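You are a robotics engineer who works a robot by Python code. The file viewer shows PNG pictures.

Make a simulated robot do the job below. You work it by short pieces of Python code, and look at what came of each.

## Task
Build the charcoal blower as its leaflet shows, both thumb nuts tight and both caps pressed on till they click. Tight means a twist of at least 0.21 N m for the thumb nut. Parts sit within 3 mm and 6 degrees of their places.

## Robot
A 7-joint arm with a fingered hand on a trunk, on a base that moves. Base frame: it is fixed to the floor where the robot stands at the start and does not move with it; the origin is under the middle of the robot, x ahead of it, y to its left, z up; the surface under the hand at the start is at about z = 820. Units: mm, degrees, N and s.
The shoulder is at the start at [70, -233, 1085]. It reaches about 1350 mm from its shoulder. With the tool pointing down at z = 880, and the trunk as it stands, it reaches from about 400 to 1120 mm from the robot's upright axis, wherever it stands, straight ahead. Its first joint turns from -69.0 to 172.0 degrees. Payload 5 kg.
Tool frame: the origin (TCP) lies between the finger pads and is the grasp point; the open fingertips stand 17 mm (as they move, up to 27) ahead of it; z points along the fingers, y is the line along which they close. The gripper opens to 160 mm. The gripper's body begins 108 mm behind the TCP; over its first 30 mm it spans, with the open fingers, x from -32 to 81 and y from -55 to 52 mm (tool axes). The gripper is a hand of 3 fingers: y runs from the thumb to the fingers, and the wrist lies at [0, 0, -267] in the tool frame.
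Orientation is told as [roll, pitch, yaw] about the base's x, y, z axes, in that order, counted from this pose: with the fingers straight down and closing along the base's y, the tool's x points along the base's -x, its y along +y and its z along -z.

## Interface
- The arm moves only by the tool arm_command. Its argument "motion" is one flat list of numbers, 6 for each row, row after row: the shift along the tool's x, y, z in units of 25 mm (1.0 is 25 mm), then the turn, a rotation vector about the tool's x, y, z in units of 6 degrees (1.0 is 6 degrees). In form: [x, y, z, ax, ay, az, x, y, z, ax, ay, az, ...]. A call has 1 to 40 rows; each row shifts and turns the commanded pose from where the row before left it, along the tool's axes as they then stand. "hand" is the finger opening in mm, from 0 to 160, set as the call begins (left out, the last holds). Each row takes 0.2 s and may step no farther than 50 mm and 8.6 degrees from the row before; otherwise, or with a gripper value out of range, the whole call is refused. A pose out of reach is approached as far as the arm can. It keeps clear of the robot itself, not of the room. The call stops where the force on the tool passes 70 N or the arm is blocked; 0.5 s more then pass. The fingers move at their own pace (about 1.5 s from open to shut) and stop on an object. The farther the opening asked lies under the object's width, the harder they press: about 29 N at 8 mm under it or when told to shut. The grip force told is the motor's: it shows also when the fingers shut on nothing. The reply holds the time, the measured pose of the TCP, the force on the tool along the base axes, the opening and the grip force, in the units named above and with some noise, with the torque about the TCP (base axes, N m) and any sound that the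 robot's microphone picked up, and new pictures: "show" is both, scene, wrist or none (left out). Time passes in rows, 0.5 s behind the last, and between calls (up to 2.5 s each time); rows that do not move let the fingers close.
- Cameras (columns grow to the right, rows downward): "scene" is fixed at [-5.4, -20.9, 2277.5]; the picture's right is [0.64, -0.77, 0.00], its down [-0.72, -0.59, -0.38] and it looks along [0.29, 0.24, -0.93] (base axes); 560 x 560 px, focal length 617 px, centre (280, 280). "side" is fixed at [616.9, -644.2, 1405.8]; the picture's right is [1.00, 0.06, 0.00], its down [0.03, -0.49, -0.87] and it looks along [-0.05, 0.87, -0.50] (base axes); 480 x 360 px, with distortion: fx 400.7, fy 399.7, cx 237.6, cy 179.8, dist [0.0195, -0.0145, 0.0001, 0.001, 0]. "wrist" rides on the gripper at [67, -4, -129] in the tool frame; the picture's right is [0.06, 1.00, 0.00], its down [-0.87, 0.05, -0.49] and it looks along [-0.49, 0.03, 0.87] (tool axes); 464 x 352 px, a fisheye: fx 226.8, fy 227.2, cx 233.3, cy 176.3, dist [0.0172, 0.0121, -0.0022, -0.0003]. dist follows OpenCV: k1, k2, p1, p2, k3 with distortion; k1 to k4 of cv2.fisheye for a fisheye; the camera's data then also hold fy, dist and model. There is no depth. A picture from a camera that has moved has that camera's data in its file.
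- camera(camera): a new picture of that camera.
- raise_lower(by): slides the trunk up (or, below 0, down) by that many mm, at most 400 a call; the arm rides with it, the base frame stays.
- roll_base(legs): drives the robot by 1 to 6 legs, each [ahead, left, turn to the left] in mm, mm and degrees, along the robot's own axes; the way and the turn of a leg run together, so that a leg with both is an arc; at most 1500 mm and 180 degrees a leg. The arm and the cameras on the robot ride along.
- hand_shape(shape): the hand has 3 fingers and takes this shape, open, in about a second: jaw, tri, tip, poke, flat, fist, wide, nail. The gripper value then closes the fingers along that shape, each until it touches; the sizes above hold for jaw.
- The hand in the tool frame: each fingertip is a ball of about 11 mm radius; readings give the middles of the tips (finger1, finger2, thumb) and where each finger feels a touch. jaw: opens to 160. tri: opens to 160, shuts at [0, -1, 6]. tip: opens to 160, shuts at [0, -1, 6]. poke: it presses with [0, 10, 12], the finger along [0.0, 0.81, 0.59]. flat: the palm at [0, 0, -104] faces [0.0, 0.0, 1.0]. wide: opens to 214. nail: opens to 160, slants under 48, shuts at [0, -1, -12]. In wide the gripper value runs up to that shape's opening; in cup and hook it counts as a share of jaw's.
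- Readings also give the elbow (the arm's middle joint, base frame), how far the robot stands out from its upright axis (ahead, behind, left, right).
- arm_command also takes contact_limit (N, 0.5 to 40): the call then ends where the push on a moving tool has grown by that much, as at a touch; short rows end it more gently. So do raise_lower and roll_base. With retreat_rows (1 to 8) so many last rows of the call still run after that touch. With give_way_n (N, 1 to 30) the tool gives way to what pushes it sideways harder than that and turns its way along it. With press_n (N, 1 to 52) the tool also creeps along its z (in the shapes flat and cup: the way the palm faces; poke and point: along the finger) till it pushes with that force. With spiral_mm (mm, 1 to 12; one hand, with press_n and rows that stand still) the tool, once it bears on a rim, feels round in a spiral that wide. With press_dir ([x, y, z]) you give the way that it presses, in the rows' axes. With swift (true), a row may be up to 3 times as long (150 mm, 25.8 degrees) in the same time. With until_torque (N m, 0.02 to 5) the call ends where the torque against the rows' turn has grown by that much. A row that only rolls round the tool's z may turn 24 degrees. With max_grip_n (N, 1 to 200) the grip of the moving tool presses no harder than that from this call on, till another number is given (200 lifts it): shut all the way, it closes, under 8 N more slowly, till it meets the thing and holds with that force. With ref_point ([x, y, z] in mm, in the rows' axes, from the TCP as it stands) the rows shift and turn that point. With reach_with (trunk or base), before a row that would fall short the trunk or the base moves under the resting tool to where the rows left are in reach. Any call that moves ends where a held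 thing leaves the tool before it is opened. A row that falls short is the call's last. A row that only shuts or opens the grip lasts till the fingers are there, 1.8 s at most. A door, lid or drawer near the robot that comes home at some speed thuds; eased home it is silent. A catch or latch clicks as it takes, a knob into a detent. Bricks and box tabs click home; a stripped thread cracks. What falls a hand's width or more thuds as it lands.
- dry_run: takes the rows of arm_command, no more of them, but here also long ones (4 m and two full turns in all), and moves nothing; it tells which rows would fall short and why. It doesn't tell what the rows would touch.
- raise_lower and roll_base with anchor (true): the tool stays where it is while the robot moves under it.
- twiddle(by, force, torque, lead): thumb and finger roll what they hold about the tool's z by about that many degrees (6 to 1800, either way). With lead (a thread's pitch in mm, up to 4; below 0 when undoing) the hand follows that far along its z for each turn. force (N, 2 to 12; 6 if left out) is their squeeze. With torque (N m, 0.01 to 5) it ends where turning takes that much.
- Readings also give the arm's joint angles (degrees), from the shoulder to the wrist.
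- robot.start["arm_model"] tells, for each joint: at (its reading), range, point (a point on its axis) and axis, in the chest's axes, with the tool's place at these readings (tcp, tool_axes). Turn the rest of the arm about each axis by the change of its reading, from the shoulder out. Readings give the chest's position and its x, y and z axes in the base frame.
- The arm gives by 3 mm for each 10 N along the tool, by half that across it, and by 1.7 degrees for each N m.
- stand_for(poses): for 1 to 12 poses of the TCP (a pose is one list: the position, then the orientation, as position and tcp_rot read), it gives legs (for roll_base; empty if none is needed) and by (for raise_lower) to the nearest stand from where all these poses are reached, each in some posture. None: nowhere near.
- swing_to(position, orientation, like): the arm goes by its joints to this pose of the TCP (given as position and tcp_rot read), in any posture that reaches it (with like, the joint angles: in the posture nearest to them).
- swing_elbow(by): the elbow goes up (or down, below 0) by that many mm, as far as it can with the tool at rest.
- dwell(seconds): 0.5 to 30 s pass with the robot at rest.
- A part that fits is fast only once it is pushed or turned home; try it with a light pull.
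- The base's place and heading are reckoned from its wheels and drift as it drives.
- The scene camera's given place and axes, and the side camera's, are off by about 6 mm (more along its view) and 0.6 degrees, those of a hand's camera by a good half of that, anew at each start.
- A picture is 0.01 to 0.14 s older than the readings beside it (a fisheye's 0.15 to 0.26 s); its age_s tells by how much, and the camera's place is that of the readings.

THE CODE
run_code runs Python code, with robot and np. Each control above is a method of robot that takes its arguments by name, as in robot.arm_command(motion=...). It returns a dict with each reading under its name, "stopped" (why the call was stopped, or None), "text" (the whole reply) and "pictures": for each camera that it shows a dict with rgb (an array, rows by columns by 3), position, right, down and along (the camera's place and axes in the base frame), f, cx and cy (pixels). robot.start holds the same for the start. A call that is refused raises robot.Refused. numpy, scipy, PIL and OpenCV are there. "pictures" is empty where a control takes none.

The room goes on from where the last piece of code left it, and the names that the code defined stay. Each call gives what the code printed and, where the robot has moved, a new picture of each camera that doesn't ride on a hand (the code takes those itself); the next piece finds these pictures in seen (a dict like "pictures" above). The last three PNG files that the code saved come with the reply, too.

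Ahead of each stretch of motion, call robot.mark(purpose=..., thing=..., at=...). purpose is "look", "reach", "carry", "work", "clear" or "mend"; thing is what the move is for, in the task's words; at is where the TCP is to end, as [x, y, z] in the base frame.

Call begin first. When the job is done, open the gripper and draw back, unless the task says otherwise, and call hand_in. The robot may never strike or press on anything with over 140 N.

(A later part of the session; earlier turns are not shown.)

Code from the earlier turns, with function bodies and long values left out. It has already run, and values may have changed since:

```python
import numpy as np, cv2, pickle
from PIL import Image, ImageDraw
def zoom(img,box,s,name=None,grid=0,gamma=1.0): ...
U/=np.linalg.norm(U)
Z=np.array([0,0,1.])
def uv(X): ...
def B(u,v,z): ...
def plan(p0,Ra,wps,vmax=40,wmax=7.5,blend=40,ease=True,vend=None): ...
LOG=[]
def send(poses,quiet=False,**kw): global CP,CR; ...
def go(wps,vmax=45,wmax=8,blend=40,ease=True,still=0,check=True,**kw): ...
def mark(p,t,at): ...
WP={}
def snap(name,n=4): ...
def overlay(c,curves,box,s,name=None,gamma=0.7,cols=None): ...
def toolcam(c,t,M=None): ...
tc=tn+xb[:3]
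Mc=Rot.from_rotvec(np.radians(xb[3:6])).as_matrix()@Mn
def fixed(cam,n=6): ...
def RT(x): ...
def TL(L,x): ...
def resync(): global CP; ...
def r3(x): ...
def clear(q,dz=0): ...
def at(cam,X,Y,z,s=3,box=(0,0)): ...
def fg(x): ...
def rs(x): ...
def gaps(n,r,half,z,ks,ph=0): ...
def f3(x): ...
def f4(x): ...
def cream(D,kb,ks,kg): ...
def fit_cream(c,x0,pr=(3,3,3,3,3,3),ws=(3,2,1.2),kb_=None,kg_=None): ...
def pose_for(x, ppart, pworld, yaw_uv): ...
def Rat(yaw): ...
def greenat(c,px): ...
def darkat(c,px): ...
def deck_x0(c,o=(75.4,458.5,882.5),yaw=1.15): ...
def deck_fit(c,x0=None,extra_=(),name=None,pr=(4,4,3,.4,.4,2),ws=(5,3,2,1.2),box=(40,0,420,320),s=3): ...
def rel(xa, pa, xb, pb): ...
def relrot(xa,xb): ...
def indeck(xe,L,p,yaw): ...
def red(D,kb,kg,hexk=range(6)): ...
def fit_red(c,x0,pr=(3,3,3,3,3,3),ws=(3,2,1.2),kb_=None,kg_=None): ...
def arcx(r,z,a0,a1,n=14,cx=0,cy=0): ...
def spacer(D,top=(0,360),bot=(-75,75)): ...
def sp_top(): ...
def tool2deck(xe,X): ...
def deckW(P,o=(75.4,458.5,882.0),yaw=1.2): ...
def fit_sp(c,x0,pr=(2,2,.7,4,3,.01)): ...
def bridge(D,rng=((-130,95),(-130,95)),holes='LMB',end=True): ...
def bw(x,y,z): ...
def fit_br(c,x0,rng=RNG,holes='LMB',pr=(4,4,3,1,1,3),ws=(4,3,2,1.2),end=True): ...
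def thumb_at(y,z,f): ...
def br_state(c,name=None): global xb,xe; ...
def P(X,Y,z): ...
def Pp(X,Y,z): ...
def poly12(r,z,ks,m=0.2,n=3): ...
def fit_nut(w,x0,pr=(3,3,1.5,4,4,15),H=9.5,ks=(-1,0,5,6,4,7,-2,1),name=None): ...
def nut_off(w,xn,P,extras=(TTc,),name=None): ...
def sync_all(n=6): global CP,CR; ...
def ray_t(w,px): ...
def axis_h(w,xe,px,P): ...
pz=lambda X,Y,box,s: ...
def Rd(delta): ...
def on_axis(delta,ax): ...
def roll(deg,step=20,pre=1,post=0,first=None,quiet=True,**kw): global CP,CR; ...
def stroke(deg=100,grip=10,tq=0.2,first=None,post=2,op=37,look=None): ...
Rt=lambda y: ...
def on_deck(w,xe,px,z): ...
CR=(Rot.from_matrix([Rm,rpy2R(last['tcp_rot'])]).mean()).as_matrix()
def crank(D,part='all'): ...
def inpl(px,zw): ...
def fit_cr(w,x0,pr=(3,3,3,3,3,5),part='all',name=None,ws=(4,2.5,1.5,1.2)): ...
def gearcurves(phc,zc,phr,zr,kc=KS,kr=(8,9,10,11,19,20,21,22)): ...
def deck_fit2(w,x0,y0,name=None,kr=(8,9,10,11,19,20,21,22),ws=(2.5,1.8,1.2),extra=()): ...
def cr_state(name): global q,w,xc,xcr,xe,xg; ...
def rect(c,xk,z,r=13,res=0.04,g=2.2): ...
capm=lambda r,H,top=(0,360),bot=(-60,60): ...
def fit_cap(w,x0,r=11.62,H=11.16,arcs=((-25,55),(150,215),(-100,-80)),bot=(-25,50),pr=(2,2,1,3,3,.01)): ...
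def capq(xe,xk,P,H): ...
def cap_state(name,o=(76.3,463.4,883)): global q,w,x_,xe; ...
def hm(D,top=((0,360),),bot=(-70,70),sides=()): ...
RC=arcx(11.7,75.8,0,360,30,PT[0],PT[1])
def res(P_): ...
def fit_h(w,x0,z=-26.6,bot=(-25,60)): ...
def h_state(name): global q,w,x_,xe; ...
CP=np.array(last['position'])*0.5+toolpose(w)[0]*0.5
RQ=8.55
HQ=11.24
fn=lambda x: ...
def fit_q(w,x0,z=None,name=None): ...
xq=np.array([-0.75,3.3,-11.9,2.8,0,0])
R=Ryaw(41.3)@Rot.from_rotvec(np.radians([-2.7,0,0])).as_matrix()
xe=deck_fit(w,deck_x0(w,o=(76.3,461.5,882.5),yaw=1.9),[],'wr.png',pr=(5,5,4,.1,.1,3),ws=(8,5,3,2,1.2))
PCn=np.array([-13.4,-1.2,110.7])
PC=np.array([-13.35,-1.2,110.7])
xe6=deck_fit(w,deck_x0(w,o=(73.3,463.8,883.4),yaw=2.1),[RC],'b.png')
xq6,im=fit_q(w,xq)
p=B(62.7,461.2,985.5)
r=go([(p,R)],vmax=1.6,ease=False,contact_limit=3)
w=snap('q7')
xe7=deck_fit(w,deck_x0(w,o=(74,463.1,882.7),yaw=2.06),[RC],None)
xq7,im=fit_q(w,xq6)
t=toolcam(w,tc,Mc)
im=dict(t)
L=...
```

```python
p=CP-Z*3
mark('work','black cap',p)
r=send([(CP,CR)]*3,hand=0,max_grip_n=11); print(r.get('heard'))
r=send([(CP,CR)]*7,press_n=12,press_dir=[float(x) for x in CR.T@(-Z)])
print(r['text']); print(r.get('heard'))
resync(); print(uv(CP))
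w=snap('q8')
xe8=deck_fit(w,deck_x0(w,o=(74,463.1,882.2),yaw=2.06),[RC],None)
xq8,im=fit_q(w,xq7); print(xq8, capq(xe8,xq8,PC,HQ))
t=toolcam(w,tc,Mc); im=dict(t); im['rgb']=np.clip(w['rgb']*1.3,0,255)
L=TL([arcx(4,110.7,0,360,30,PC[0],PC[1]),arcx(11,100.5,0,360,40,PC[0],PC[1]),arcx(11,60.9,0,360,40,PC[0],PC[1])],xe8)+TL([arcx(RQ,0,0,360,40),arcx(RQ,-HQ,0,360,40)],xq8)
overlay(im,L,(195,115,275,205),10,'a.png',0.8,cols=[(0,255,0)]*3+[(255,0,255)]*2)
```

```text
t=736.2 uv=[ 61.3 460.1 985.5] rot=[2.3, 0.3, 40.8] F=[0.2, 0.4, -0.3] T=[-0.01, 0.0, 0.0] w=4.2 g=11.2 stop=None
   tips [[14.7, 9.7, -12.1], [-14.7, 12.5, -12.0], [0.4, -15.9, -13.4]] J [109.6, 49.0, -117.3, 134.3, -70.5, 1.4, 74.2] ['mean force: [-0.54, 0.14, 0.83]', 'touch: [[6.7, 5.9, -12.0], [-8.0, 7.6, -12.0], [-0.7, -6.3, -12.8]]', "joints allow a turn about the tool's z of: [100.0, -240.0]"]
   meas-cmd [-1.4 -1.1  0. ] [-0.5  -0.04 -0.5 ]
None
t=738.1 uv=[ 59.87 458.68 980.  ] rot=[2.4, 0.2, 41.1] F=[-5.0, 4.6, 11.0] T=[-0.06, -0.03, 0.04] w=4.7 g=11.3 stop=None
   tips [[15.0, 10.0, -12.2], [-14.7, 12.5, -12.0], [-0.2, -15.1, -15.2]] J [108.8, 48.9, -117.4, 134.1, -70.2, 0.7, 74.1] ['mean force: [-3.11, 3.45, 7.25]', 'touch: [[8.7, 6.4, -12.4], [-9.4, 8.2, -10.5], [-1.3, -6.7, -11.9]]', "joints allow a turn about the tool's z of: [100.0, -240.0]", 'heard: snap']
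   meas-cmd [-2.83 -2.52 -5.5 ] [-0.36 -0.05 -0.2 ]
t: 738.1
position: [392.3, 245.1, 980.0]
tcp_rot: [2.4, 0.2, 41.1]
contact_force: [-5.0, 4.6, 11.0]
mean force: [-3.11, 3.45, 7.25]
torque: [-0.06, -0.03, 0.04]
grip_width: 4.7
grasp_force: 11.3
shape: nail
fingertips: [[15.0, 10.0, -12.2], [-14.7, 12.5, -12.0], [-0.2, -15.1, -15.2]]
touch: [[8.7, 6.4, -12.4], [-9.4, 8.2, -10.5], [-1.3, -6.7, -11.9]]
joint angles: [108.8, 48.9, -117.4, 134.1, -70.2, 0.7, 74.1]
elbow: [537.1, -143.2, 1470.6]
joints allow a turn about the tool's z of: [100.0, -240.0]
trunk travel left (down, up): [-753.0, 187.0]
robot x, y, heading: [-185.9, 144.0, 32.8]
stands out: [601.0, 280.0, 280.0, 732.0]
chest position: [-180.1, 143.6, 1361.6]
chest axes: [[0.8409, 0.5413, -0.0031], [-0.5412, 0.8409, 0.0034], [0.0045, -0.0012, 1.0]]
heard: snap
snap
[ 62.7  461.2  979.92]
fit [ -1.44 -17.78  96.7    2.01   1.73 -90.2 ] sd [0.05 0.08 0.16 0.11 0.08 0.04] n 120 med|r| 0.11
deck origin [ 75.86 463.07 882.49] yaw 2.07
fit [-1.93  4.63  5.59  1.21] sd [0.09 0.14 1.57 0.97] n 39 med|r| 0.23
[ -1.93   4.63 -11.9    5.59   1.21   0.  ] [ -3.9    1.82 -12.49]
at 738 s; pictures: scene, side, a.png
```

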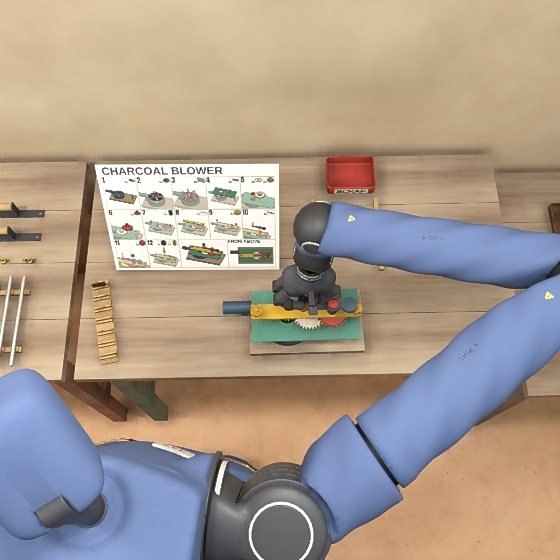

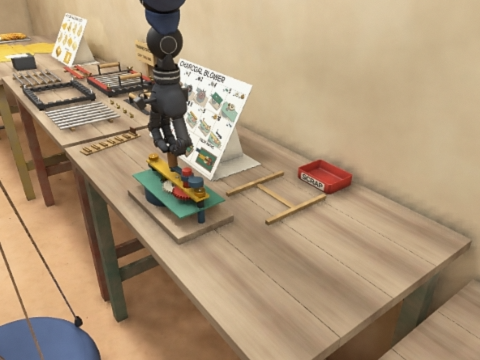

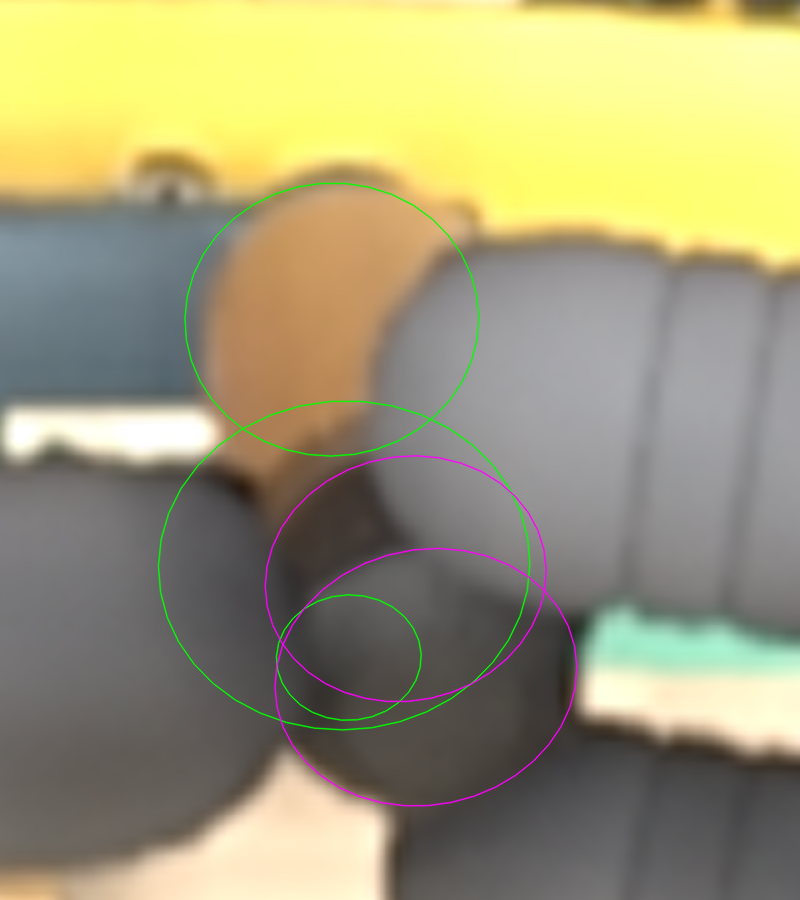

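```python
for l in LOG:
    try:
        tt=l['t']
    except Exception: 
        print(l.keys()); break
sel=[l for l in LOG if 640<l['t']<700]
print(sel[0].keys())
for l in sel:
    print(l['t'], np.round(uv(np.array(l['position'])),1) if 'position' in l else None, 'cmd',np.round(uv(l['cmd'][0]),1) if 'cmd' in l else None, l.get('contact_force'), l.get('grip_width'), l.get('grasp_force'), l.get('heard'))
```

```text
dict_keys(['stopped', 'text', 't', 'position', 'tcp_rot', 'contact_force', 'mean force', 'torque', 'grip_width', 'grasp_force', 'shape', 'fingertips', 'touch', 'joint angles', 'elbow', "joints allow a turn about the tool's z of", 'trunk travel left (down, up)', 'robot x, y, heading', 'stands out', 'chest position', 'chest axes', 'cmd'])
642.5 [476.8 785.7 850.2] cmd [474.  789.8 850. ] [0.5, -0.4, -1.5] 19.3 23.8 None
648.6 [127.3 457.6 966.7] cmd [128.4 460.6 966.4] [-0.6, -1.3, -2.5] 18.8 23.9 None
650.3 [128.9 462.1 947.5] cmd [128.7 464.4 947.7] [-0.4, -0.4, -2.2] 18.8 23.9 None
651.6 [128.4 462.  947.1] cmd [127.9 464.7 929.7] [-0.5, -1.4, -0.7] 18.8 24.3 None
653.3 [126.3 462.  946.2] cmd [127.1 464.6 930. ] [0.9, 0.3, -0.5] 18.8 24.1 None
656.9 [125.7 462.9 933. ] cmd [126.  464.8 929.3] [1.3, -0.4, -1.3] 19.2 24.2 None
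658.0 [125.7 463.  933. ] cmd [126.1 464.7 933.2] [2.8, -3.0, -2.0] 19.2 24.1 None
659.9 [125.3 462.2 955.7] cmd [126.1 464.7 956. ] [0.1, -0.7, -0.4] 40.9 0.1 None
663.6 [-156.5  562.1  864.1] cmd [-155.5  562.5  866. ] [0.2, 0.2, 0.1] 40.9 0.0 None
665.3 [-154.5  562.9  830.7] cmd [-154.8  564.   833. ] [-0.4, -1.1, 0.6] 36.0 0.0 None
667.5 [-154.2  561.1  819.7] cmd [-154.8  564.   816. ] [0.5, -0.3, 1.4] 36.5 0.2 None
670.6 [-155.   563.4  819.2] cmd [-154.8  564.   819.5] [1.0, -0.5, 3.1] 11.7 14.2 None
672.3 [-154.5  560.7  844. ] cmd [-154.8  562.   846. ] [-0.4, -0.1, 0.2] 11.3 14.0 None
676.1 [128.3 461.7 986.1] cmd [129.  464.3 987. ] [0.3, -0.8, 0.4] 10.8 13.9 None
678.0 [128.9 462.9 954.5] cmd [129.2 466.1 956.8] [0.1, -0.2, 0.1] 10.8 13.8 None
680.5 [128.3 463.5 947.7] cmd [129.2 466.2 942.8] [0.0, 0.4, 3.2] 11.3 13.6 None
682.2 [128.6 463.7 944.9] cmd [129.2 466.2 947.1] [0.7, -5.2, 18.4] 13.1 23.7 snap
682.9 [128.8 462.6 944.5] cmd [129.2 466.2 948.8] [0.9, -1.7, 8.3] 11.6 24.1 None
684.4 [128.5 463.  949.4] cmd [129.2 466.2 948.8] [0.6, -0.3, -1.2] 9.9 23.9 pop
686.2 [128.6 464.2 949. ] cmd [129.2 466.2 949.1] [1.6, -1.4, 0.7] 10.0 17.9 None
688.0 [129.  463.3 945. ] cmd [129.2 466.2 949.1] [1.7, -5.3, 10.0] 11.2 18.1 snap
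689.3 [129.1 462.1 946.3] cmd [129.7 466.2 949.6] [2.1, -1.9, -1.8] 10.1 17.9 None
690.6 [129.2 462.  946.3] cmd [129.7 466.2 949.9] [0.3, 1.6, -1.2] 10.0 18.3 None
693.7 [129.1 461.7 968.7] cmd [130.7 466.2 972. ] [-0.5, 0.7, -0.4] 39.1 0.0 None
696.4 [464.4 403.8 885.7] cmd [465.5 411.  888. ] [-0.3, 0.3, -0.6] 39.1 0.0 None
698.5 [466.7 412.2 830.9] cmd [468.5 418.2 834.5] [0.1, 0.5, 0.1] 39.1 0.1 None
at 738 s; pictures: none, as the robot has not moved
```

```python
p=CP+Z*4.0
mark('work','black cap',B(61.3,460.1,983))
r=go([(p,R)],vmax=1.4,ease=False,still=4); print(r.get('heard'))
```

```text
t=739.9 uv=[ 59.96 459.26 980.6 ] rot=[2.4, 0.2, 41.1] F=[-2.6, 3.2, 4.0] T=[-0.03, -0.03, 0.02] w=4.3 g=10.8 stop=None
   tips [[15.0, 9.6, -12.1], [-14.7, 12.5, -12.0], [0.5, -15.7, -14.3]] J [109.0, 49.0, -117.2, 134.2, -70.5, 0.9, 74.1] ['mean force: [-2.69, 3.26, 4.34]', 'touch: [[7.8, 5.4, -13.6], [-8.1, 7.7, -12.3], [-1.6, -6.5, -12.0]]', "joints allow a turn about the tool's z of: [100.0, -240.0]"]
   meas-cmd [-2.74 -1.94 -3.32] [-0.36 -0.05 -0.2 ]
None
at 740 s; pictures: scene, side
```

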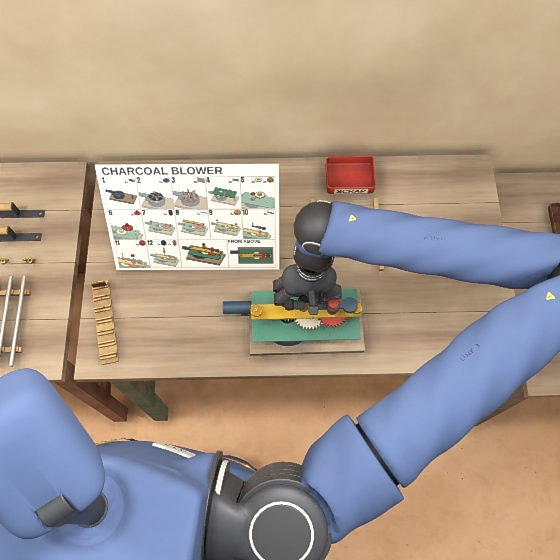

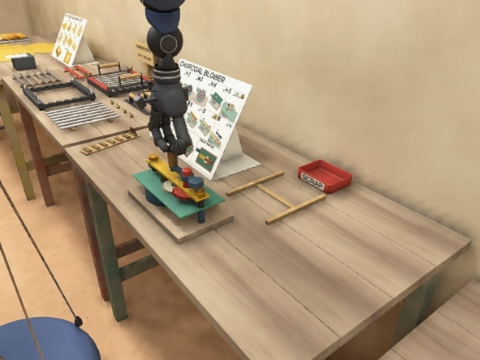

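```python
p=CP+Z*3.2-U*0.5
r=go([(p,R)],vmax=1.1,ease=False,still=4); print(r.get('heard'))
```

```text
t=741.4 uv=[ 62.22 459.34 983.4 ] rot=[2.3, 0.3, 40.9] F=[-0.6, 0.4, 0.3] T=[-0.01, 0.02, 0.02] w=3.5 g=11.5 stop=None
   tips [[15.0, 9.6, -12.1], [-14.7, 12.5, -12.0], [0.5, -15.7, -14.3]] J [109.1, 49.0, -117.0, 134.3, -70.7, 1.1, 74.3] ['mean force: [-0.27, 0.44, 1.17]', 'touch: [[8.1, 5.8, -11.3], [-8.0, 6.2, -10.9], [-0.6, -5.4, -12.6]]', "joints allow a turn about the tool's z of: [100.0, -240.0]"]
   meas-cmd [ 0.02 -1.86 -3.72] [-0.5  -0.04 -0.4 ]
None
at 741 s; pictures: scene, side
```

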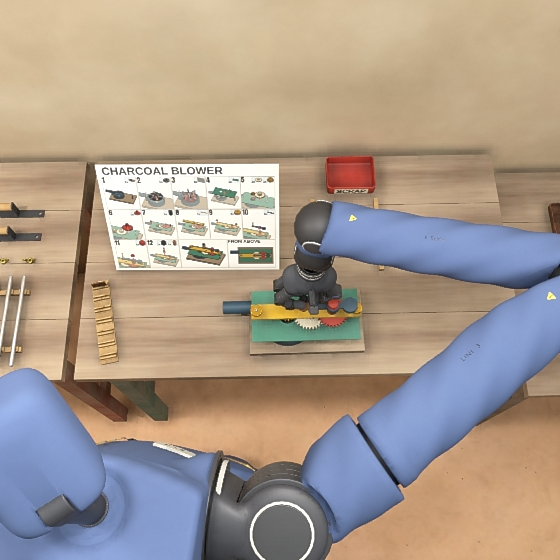

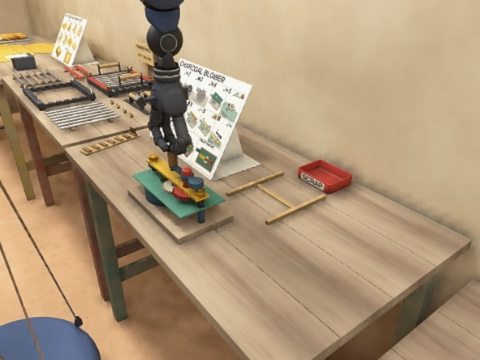

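```python
wa=snap('q9')
p=CP+Z*2.0
r=go([(p,R)],vmax=0.7,ease=False,still=4); print(r.get('heard'))
w=snap('q10')
ims=[]
for ww in (wa,w):
    xe_=deck_fit(ww,deck_x0(ww,o=(74.5,463.1,882.4),yaw=2.06),[RC],None)
    t=toolcam(ww,tc,Mc); im=dict(t); im['rgb']=np.clip(ww['rgb']*1.4,0,255)
    L=TL([arcx(RQ,110.7-7.1,0,360,40,-15,-0.8),arcx(RQ,110.7-7.1+HQ,0,360,40,-15,-0.8)],xe_)
    ims.append(overlay(im,L,(195,125,275,210),7,None,0.8))
Image.fromarray(np.hstack(ims)).save('a.png')
```

```text
t=742.9 uv=[ 61.26 459.74 982.8 ] rot=[2.3, 0.3, 40.9] F=[-0.2, -0.4, 0.0] T=[0.01, 0.0, 0.01] w=3.4 g=11.4 stop=None
   tips [[15.0, 9.6, -12.1], [-14.7, 12.5, -12.0], [0.2, -16.4, -12.9]] J [109.2, 49.1, -117.0, 134.4, -70.7, 1.2, 74.3] ['mean force: [0.36, -0.57, -0.13]', 'touch: [[7.8, 6.2, -11.4], [-8.4, 6.5, -11.0], [-0.6, -5.8, -13.5]]', "joints allow a turn about the tool's z of: [100.0, -240.0]"]
   meas-cmd [-0.94 -1.46 -6.32] [-0.5  -0.04 -0.4 ]
None
fit [ -1.93 -16.87 100.04   2.01   1.84 -90.2 ] sd [0.05 0.08 0.18 0.11 0.08 0.04] n 117 med|r| 0.11
deck origin [ 74.27 463.53 886.4 ] yaw 2.08
fit [ -2.07 -16.57 101.13   1.99   1.87 -90.18] sd [0.05 0.08 0.18 0.11 0.08 0.04] n 116 med|r| 0.10
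deck origin [ 73.92 463.65 887.32] yaw 2.06
at 743 s; pictures: scene, side, a.png
```

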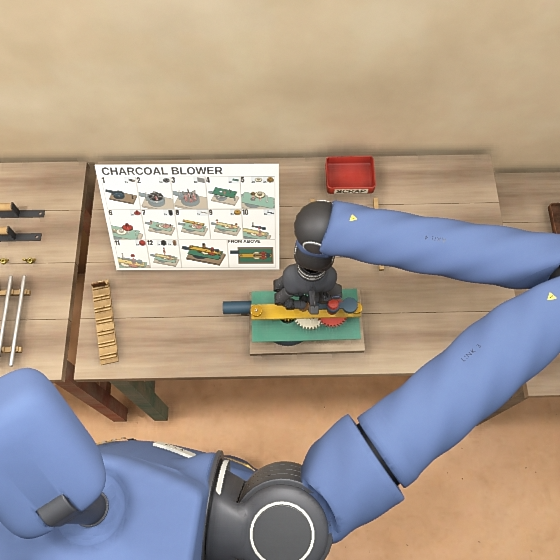

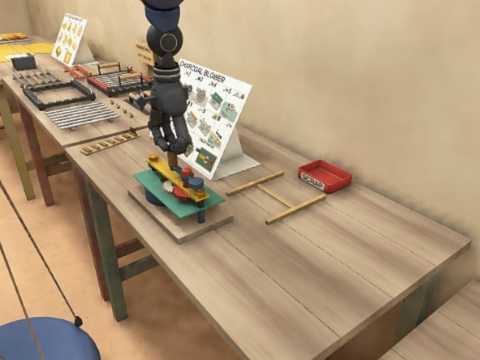

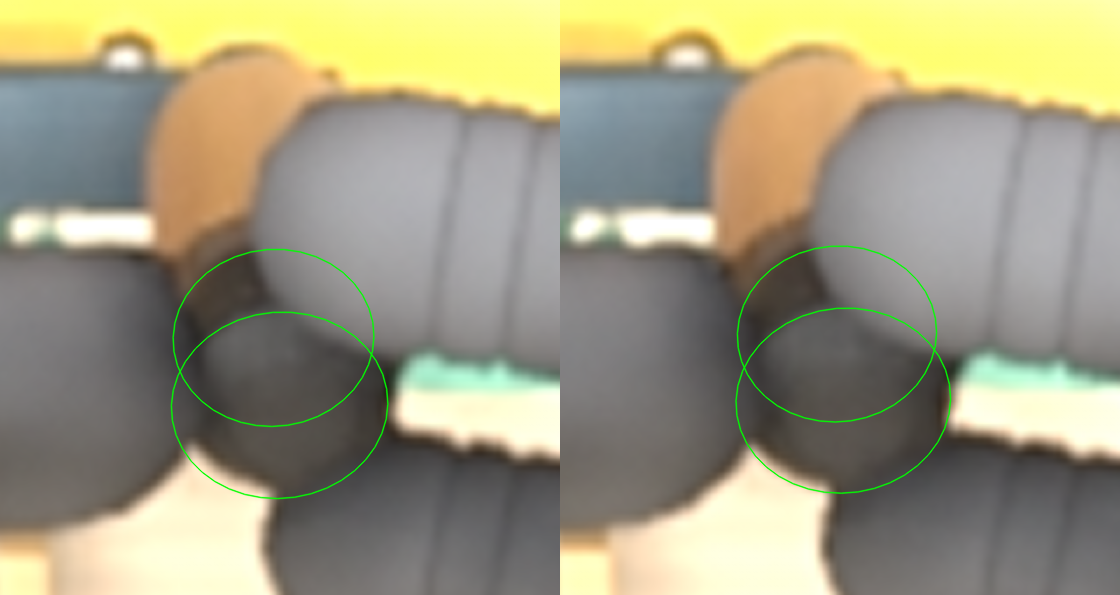

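```python
p=CP+Z*2.0
r=go([(p,R)],vmax=0.7,ease=False,still=4); print(r.get('heard'))
wa=w; w=snap('q11')
ims=[]
for ww in (wa,w):
    xe_=deck_fit(ww,deck_x0(ww,o=(74.,463.6,888),yaw=2.06),[RC],None)
    t=toolcam(ww,tc,Mc); im=dict(t); im['rgb']=np.clip(ww['rgb']*1.4,0,255)
    L=TL([arcx(RQ,110.7-7.1,0,360,40,-15,-0.8),arcx(RQ,110.7-7.1+HQ,0,360,40,-15,-0.8)],xe_)
    ims.append(overlay(im,L,(195,125,275,210),7,None,0.8))
Image.fromarray(np.hstack(ims)).save('a.png')
```

```text
t=744.4 uv=[ 61.99 460.95 985.3 ] rot=[2.4, 0.3, 40.9] F=[1.6, -1.3, -2.5] T=[0.05, -0.02, 0.03] w=3.0 g=11.1 stop=None
   tips [[15.0, 9.6, -12.1], [-15.2, 10.7, -12.5], [0.2, -16.4, -12.9]] J [109.4, 49.1, -116.8, 134.3, -70.8, 1.5, 74.3] ['mean force: [1.63, -1.63, -2.3]', 'touch: [[7.8, 5.4, -12.1], [-7.8, 7.2, -11.0], [-1.2, -7.0, -12.7]]', "joints allow a turn about the tool's z of: [100.0, -240.0]"]
   meas-cmd [-0.21 -0.25 -5.82] [-0.42  0.03 -0.4 ]
None
fit [ -2.07 -16.57 101.13   2.     1.87 -90.19] sd [0.05 0.08 0.18 0.11 0.08 0.04] n 116 med|r| 0.10
deck origin [ 73.91 463.65 887.32] yaw 2.07
fit [ -1.34 -16.65 103.22   2.1    1.74 -90.23] sd [0.05 0.08 0.17 0.11 0.09 0.04] n 116 med|r| 0.10
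deck origin [ 73.92 462.92 887.24] yaw 2.11
at 744 s; pictures: scene, side, a.png
```

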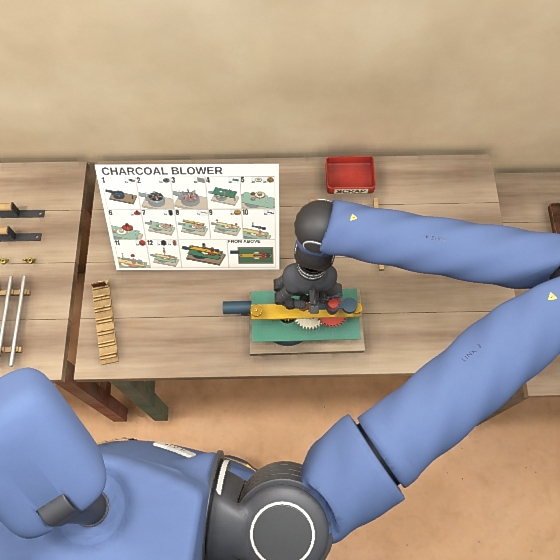

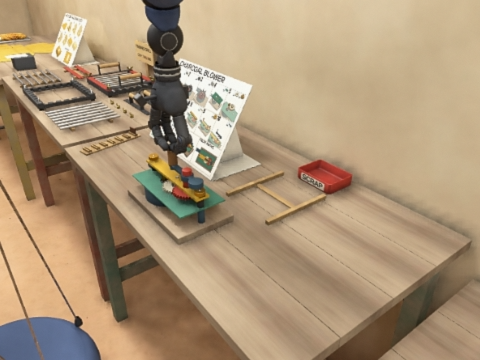

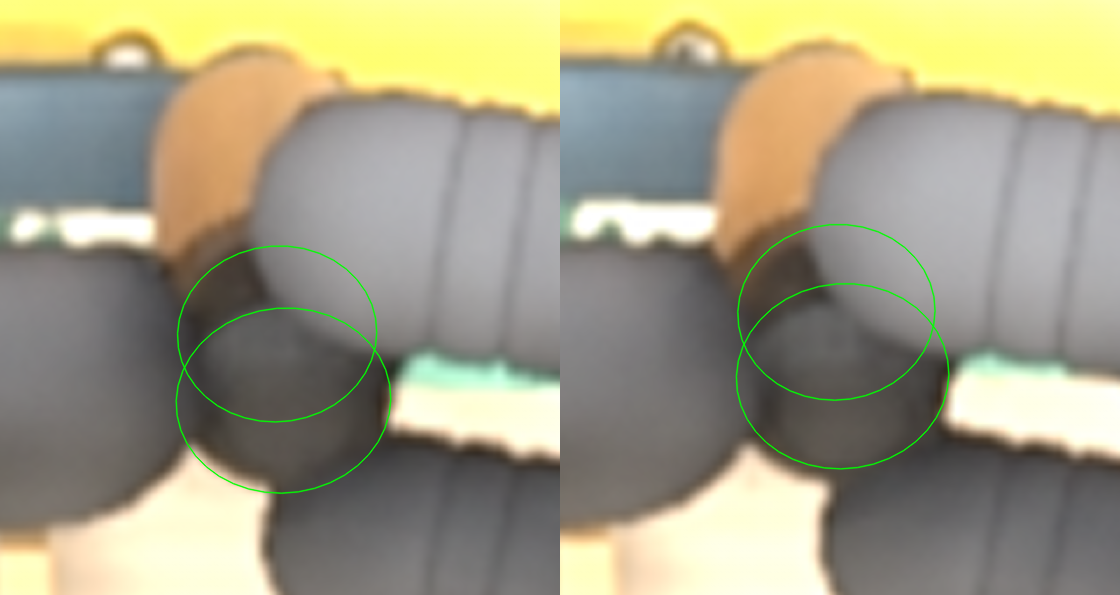

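```python
p=CP+Z*55+U*4
mark('clear','black cap',p)
ps=[(CP-Z*0.5,CR),(CP-Z*1.0,CR),(CP-Z*1.0,CR),(CP-Z*1.0,CR)]
ps+=plan(CP-Z*1.0,CR,[(CP+Z*25,R),(p,R)],vmax=16,wmax=8,blend=10,ease=True)
ps+=[ps[-1]]*2
r=send(ps,hand=60); print(r.get('heard'))
w=snap('f1')
xf=deck_fit(w,deck_x0(w,o=(74.,463,887.2),yaw=2.1),[RC],None)
Image.fromarray(zoom(w['rgb'],(110,40,370,220),4,gamma=0.9)).save('b.png')
t=toolcam(w,tc,Mc); im=dict(t); im['rgb']=np.clip(w['rgb']*1.4,0,255)
L=TL([arcx(RQ,110.7-7.1,0,360,40,-15,-0.8),arcx(RQ,110.7-7.1+HQ,0,360,40,-15,-0.8),arcx(10,100.5,0,360,40,-15,-0.8),arcx(10,60.9,0,360,40,-15,-0.8),RC],xf)
overlay(im,L,(150,80,270,160),9,'a.png',0.8)
```

```text
t=748.2 uv=[  66.24  460.44 1042.8 ] rot=[2.5, 0.3, 40.9] F=[0.5, 0.5, 0.8] T=[-0.01, -0.01, -0.01] w=59.8 g=0.0 stop=None
   tips [[15.0, 39.5, -3.0], [-14.6, 39.3, -2.8], [0.0, -42.1, -4.2]] J [114.7, 50.3, -114.6, 135.4, -73.2, 7.8, 74.8] ['mean force: [-0.01, 0.09, 0.1]', "joints allow a turn about the tool's z of: [90.0, -240.0]"]
   meas-cmd [ 0.04 -0.76 -3.32] [-0.35  0.09 -0.4 ]
None
fit [ -1.86 -15.46 158.32   2.02   2.05 -90.24] sd [0.05 0.09 0.16 0.09 0.08 0.04] n 151 med|r| 0.10
deck origin [ 74.12 463.32 887.25] yaw 2.12
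at 748 s; pictures: scene, side, b.png, a.png
```

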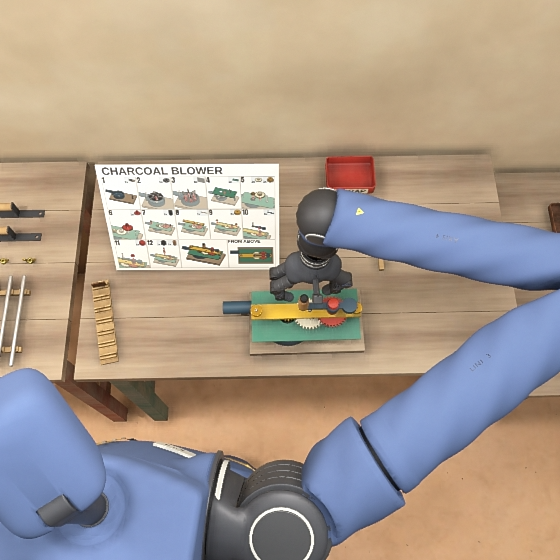

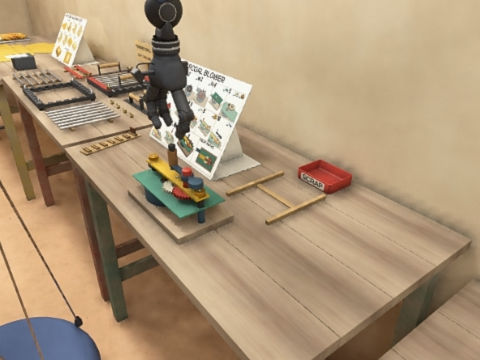

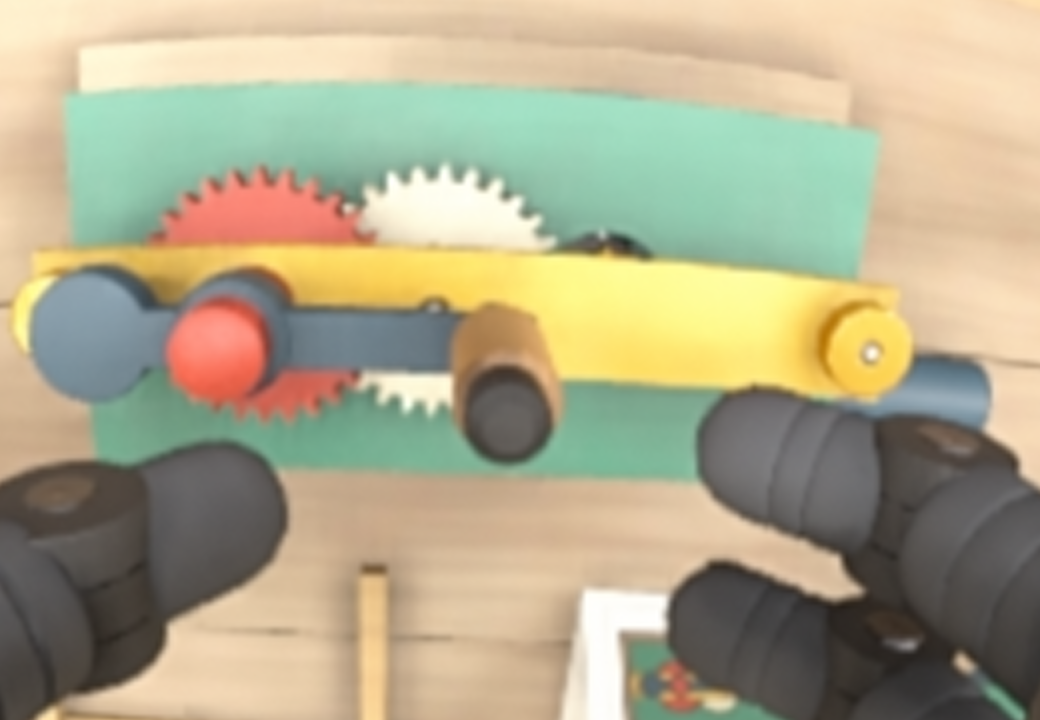

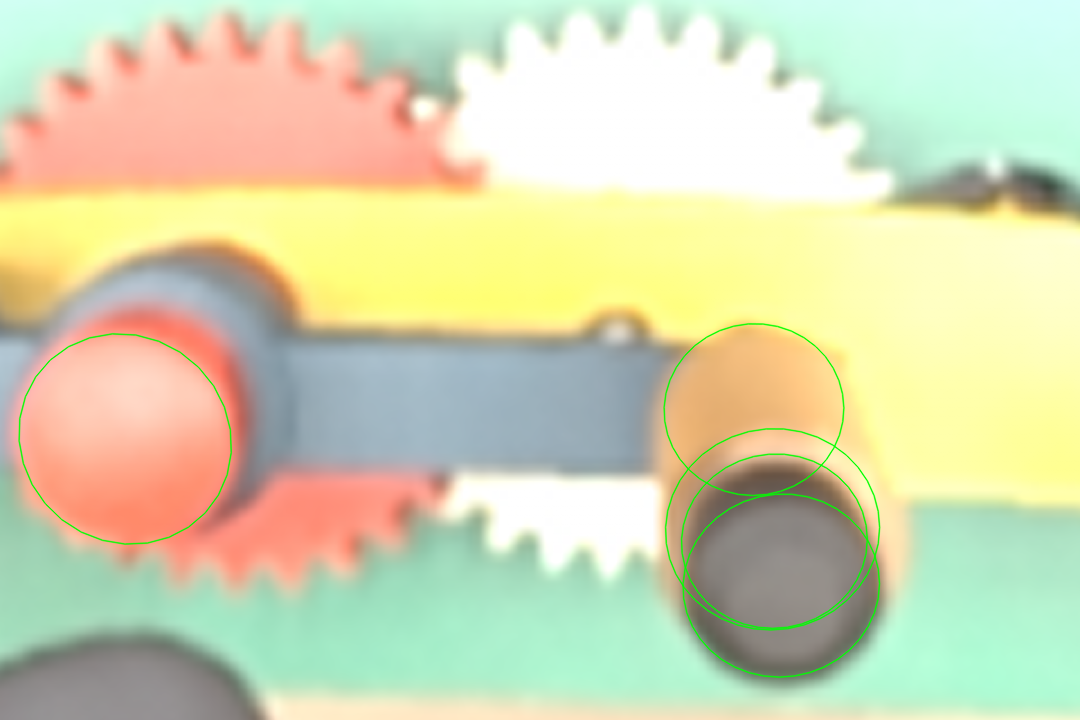

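```python
p=B(300,480,1110)
mark('clear','charcoal blower',p)
r=go([(B(130,466,1085),R),(p,R)],vmax=35,blend=50,still=2,hand=100)
s=fixed('side',8); sc=fixed('scene',8)
Image.fromarray(zoom(s['rgb'],(115,125,255,250),8,gamma=0.9)).save('a.png')
Image.fromarray(zoom(sc['rgb'],(200,270,390,370),6,gamma=0.9)).save('b.png')
Image.fromarray(zoom(sc['rgb'],(90,160,290,275),7,gamma=1.0)).save('c.png')
```

```text
t=750.5 uv=[ 299.03  477.45 1107.  ] rot=[2.5, 0.3, 40.9] F=[0.4, -0.1, -0.4] T=[0.01, -0.02, 0.0] w=97.2 g=0.0 stop=None
   tips [[15.0, 60.0, 6.7], [-15.0, 59.4, 5.5], [-0.5, -62.1, 5.1]] J [132.8, 68.6, -128.1, 122.2, -83.0, 15.2, 41.3] ['mean force: [0.25, -0.52, -0.04]', "joints allow a turn about the tool's z of: [130.0, -210.0]"]
   meas-cmd [-0.97 -2.55 -3.  ] [-0.35  0.09 -0.4 ]
at 751 s; pictures: scene, side, a.png, b.png, c.png
```

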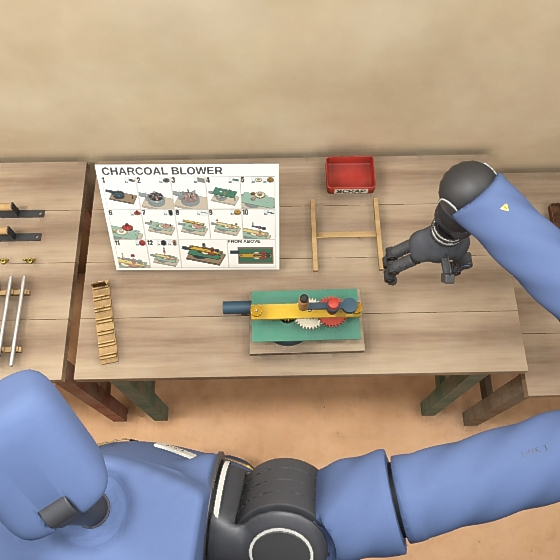

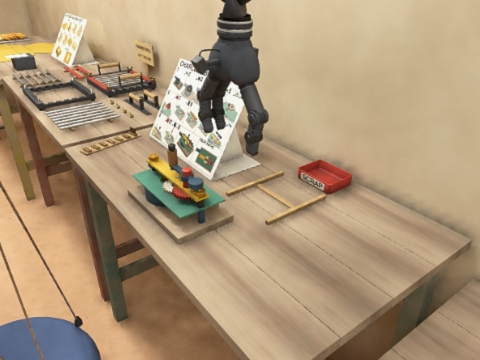

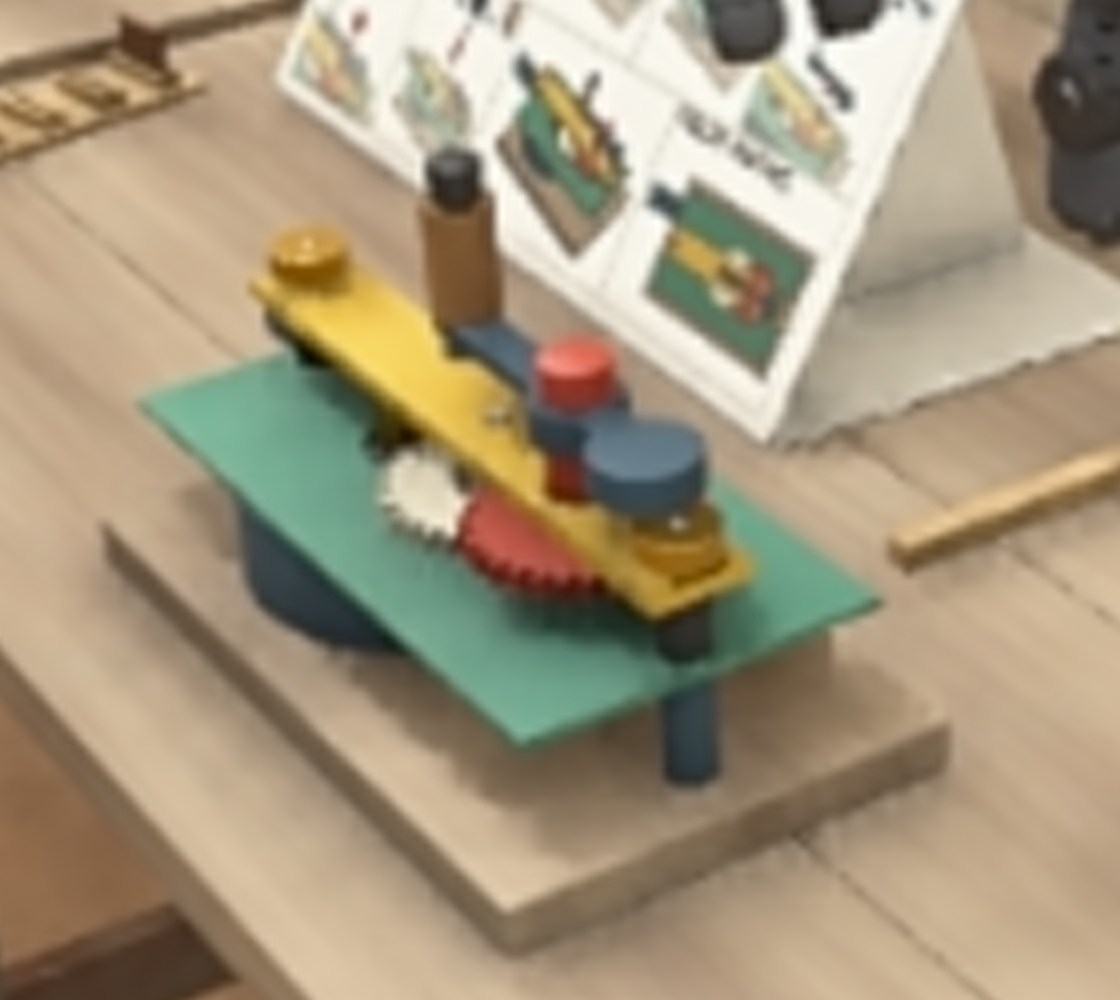

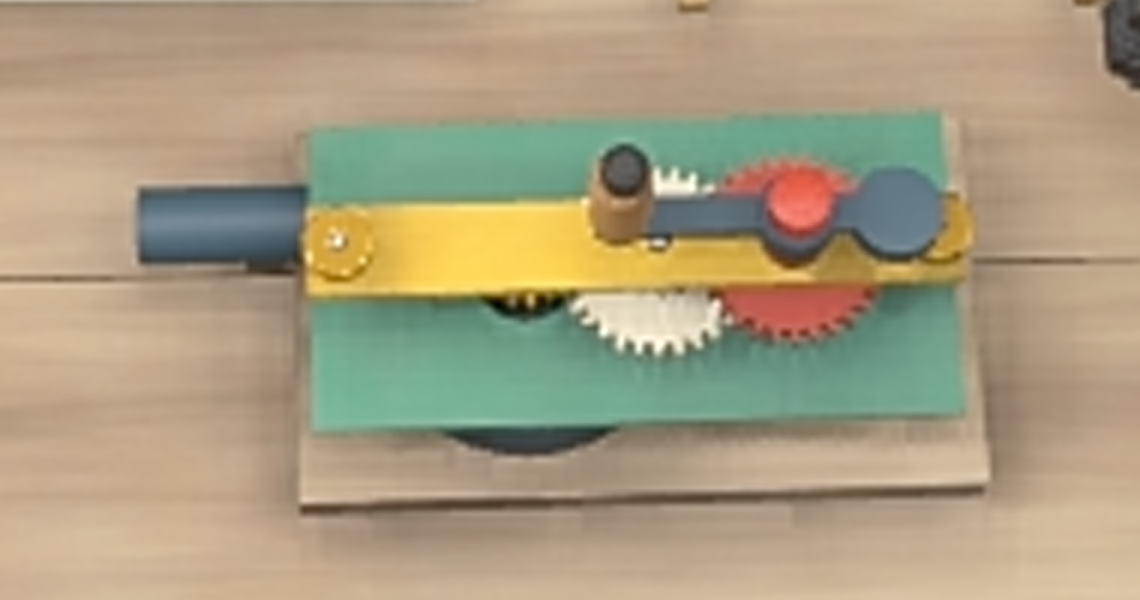

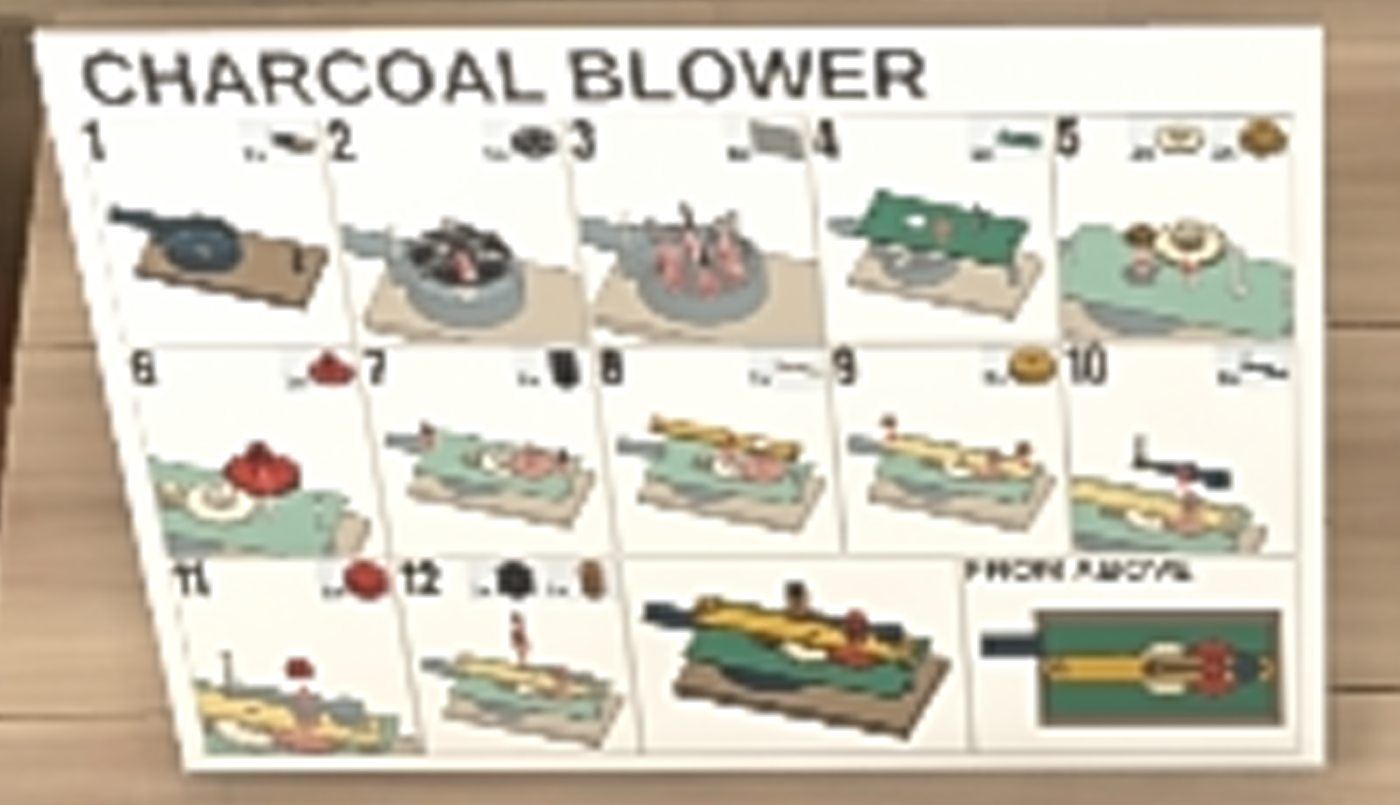

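```python
a=robot.start['pictures']['scene']['rgb'].astype(np.float32); b=sc['rgb']
box=(0,140,560,400)
Image.fromarray(np.vstack([zoom(a,box,2,gamma=1.0),zoom(b,box,2,gamma=1.0)])).save('a.png')
print([ (l['t'],l.get('heard')) for l in LOG if l.get('heard')])
print('max force', max(np.linalg.norm(l['contact_force']) for l in LOG if 'contact_force' in l))
```

```text
[(682.2, 'snap'), (684.4, 'pop'), (688.0, 'snap'), (738.1, 'snap')]
max force 19.133478512805766
at 751 s; pictures: a.png
```

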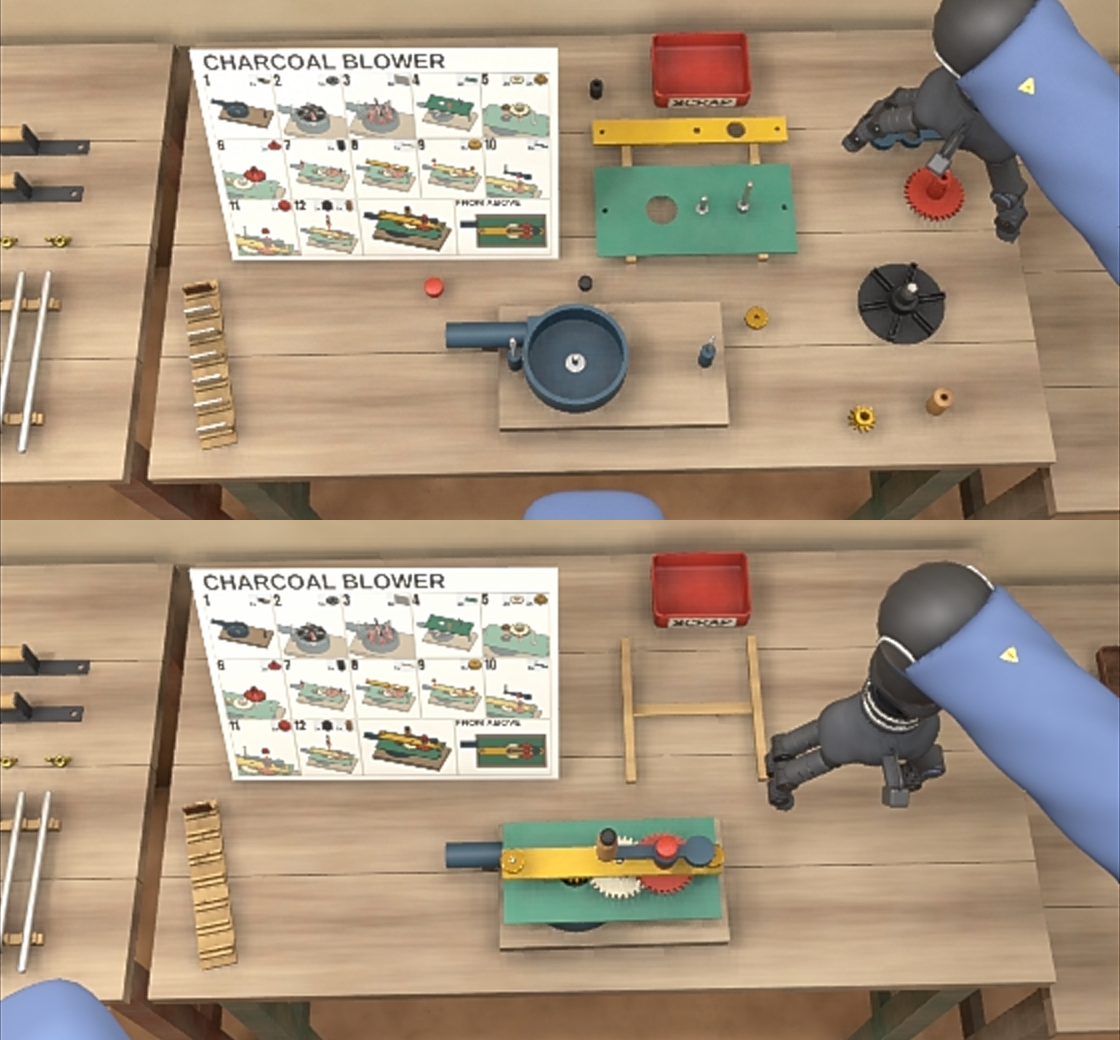

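Request:
hand_in()

```text
Handed in.
```

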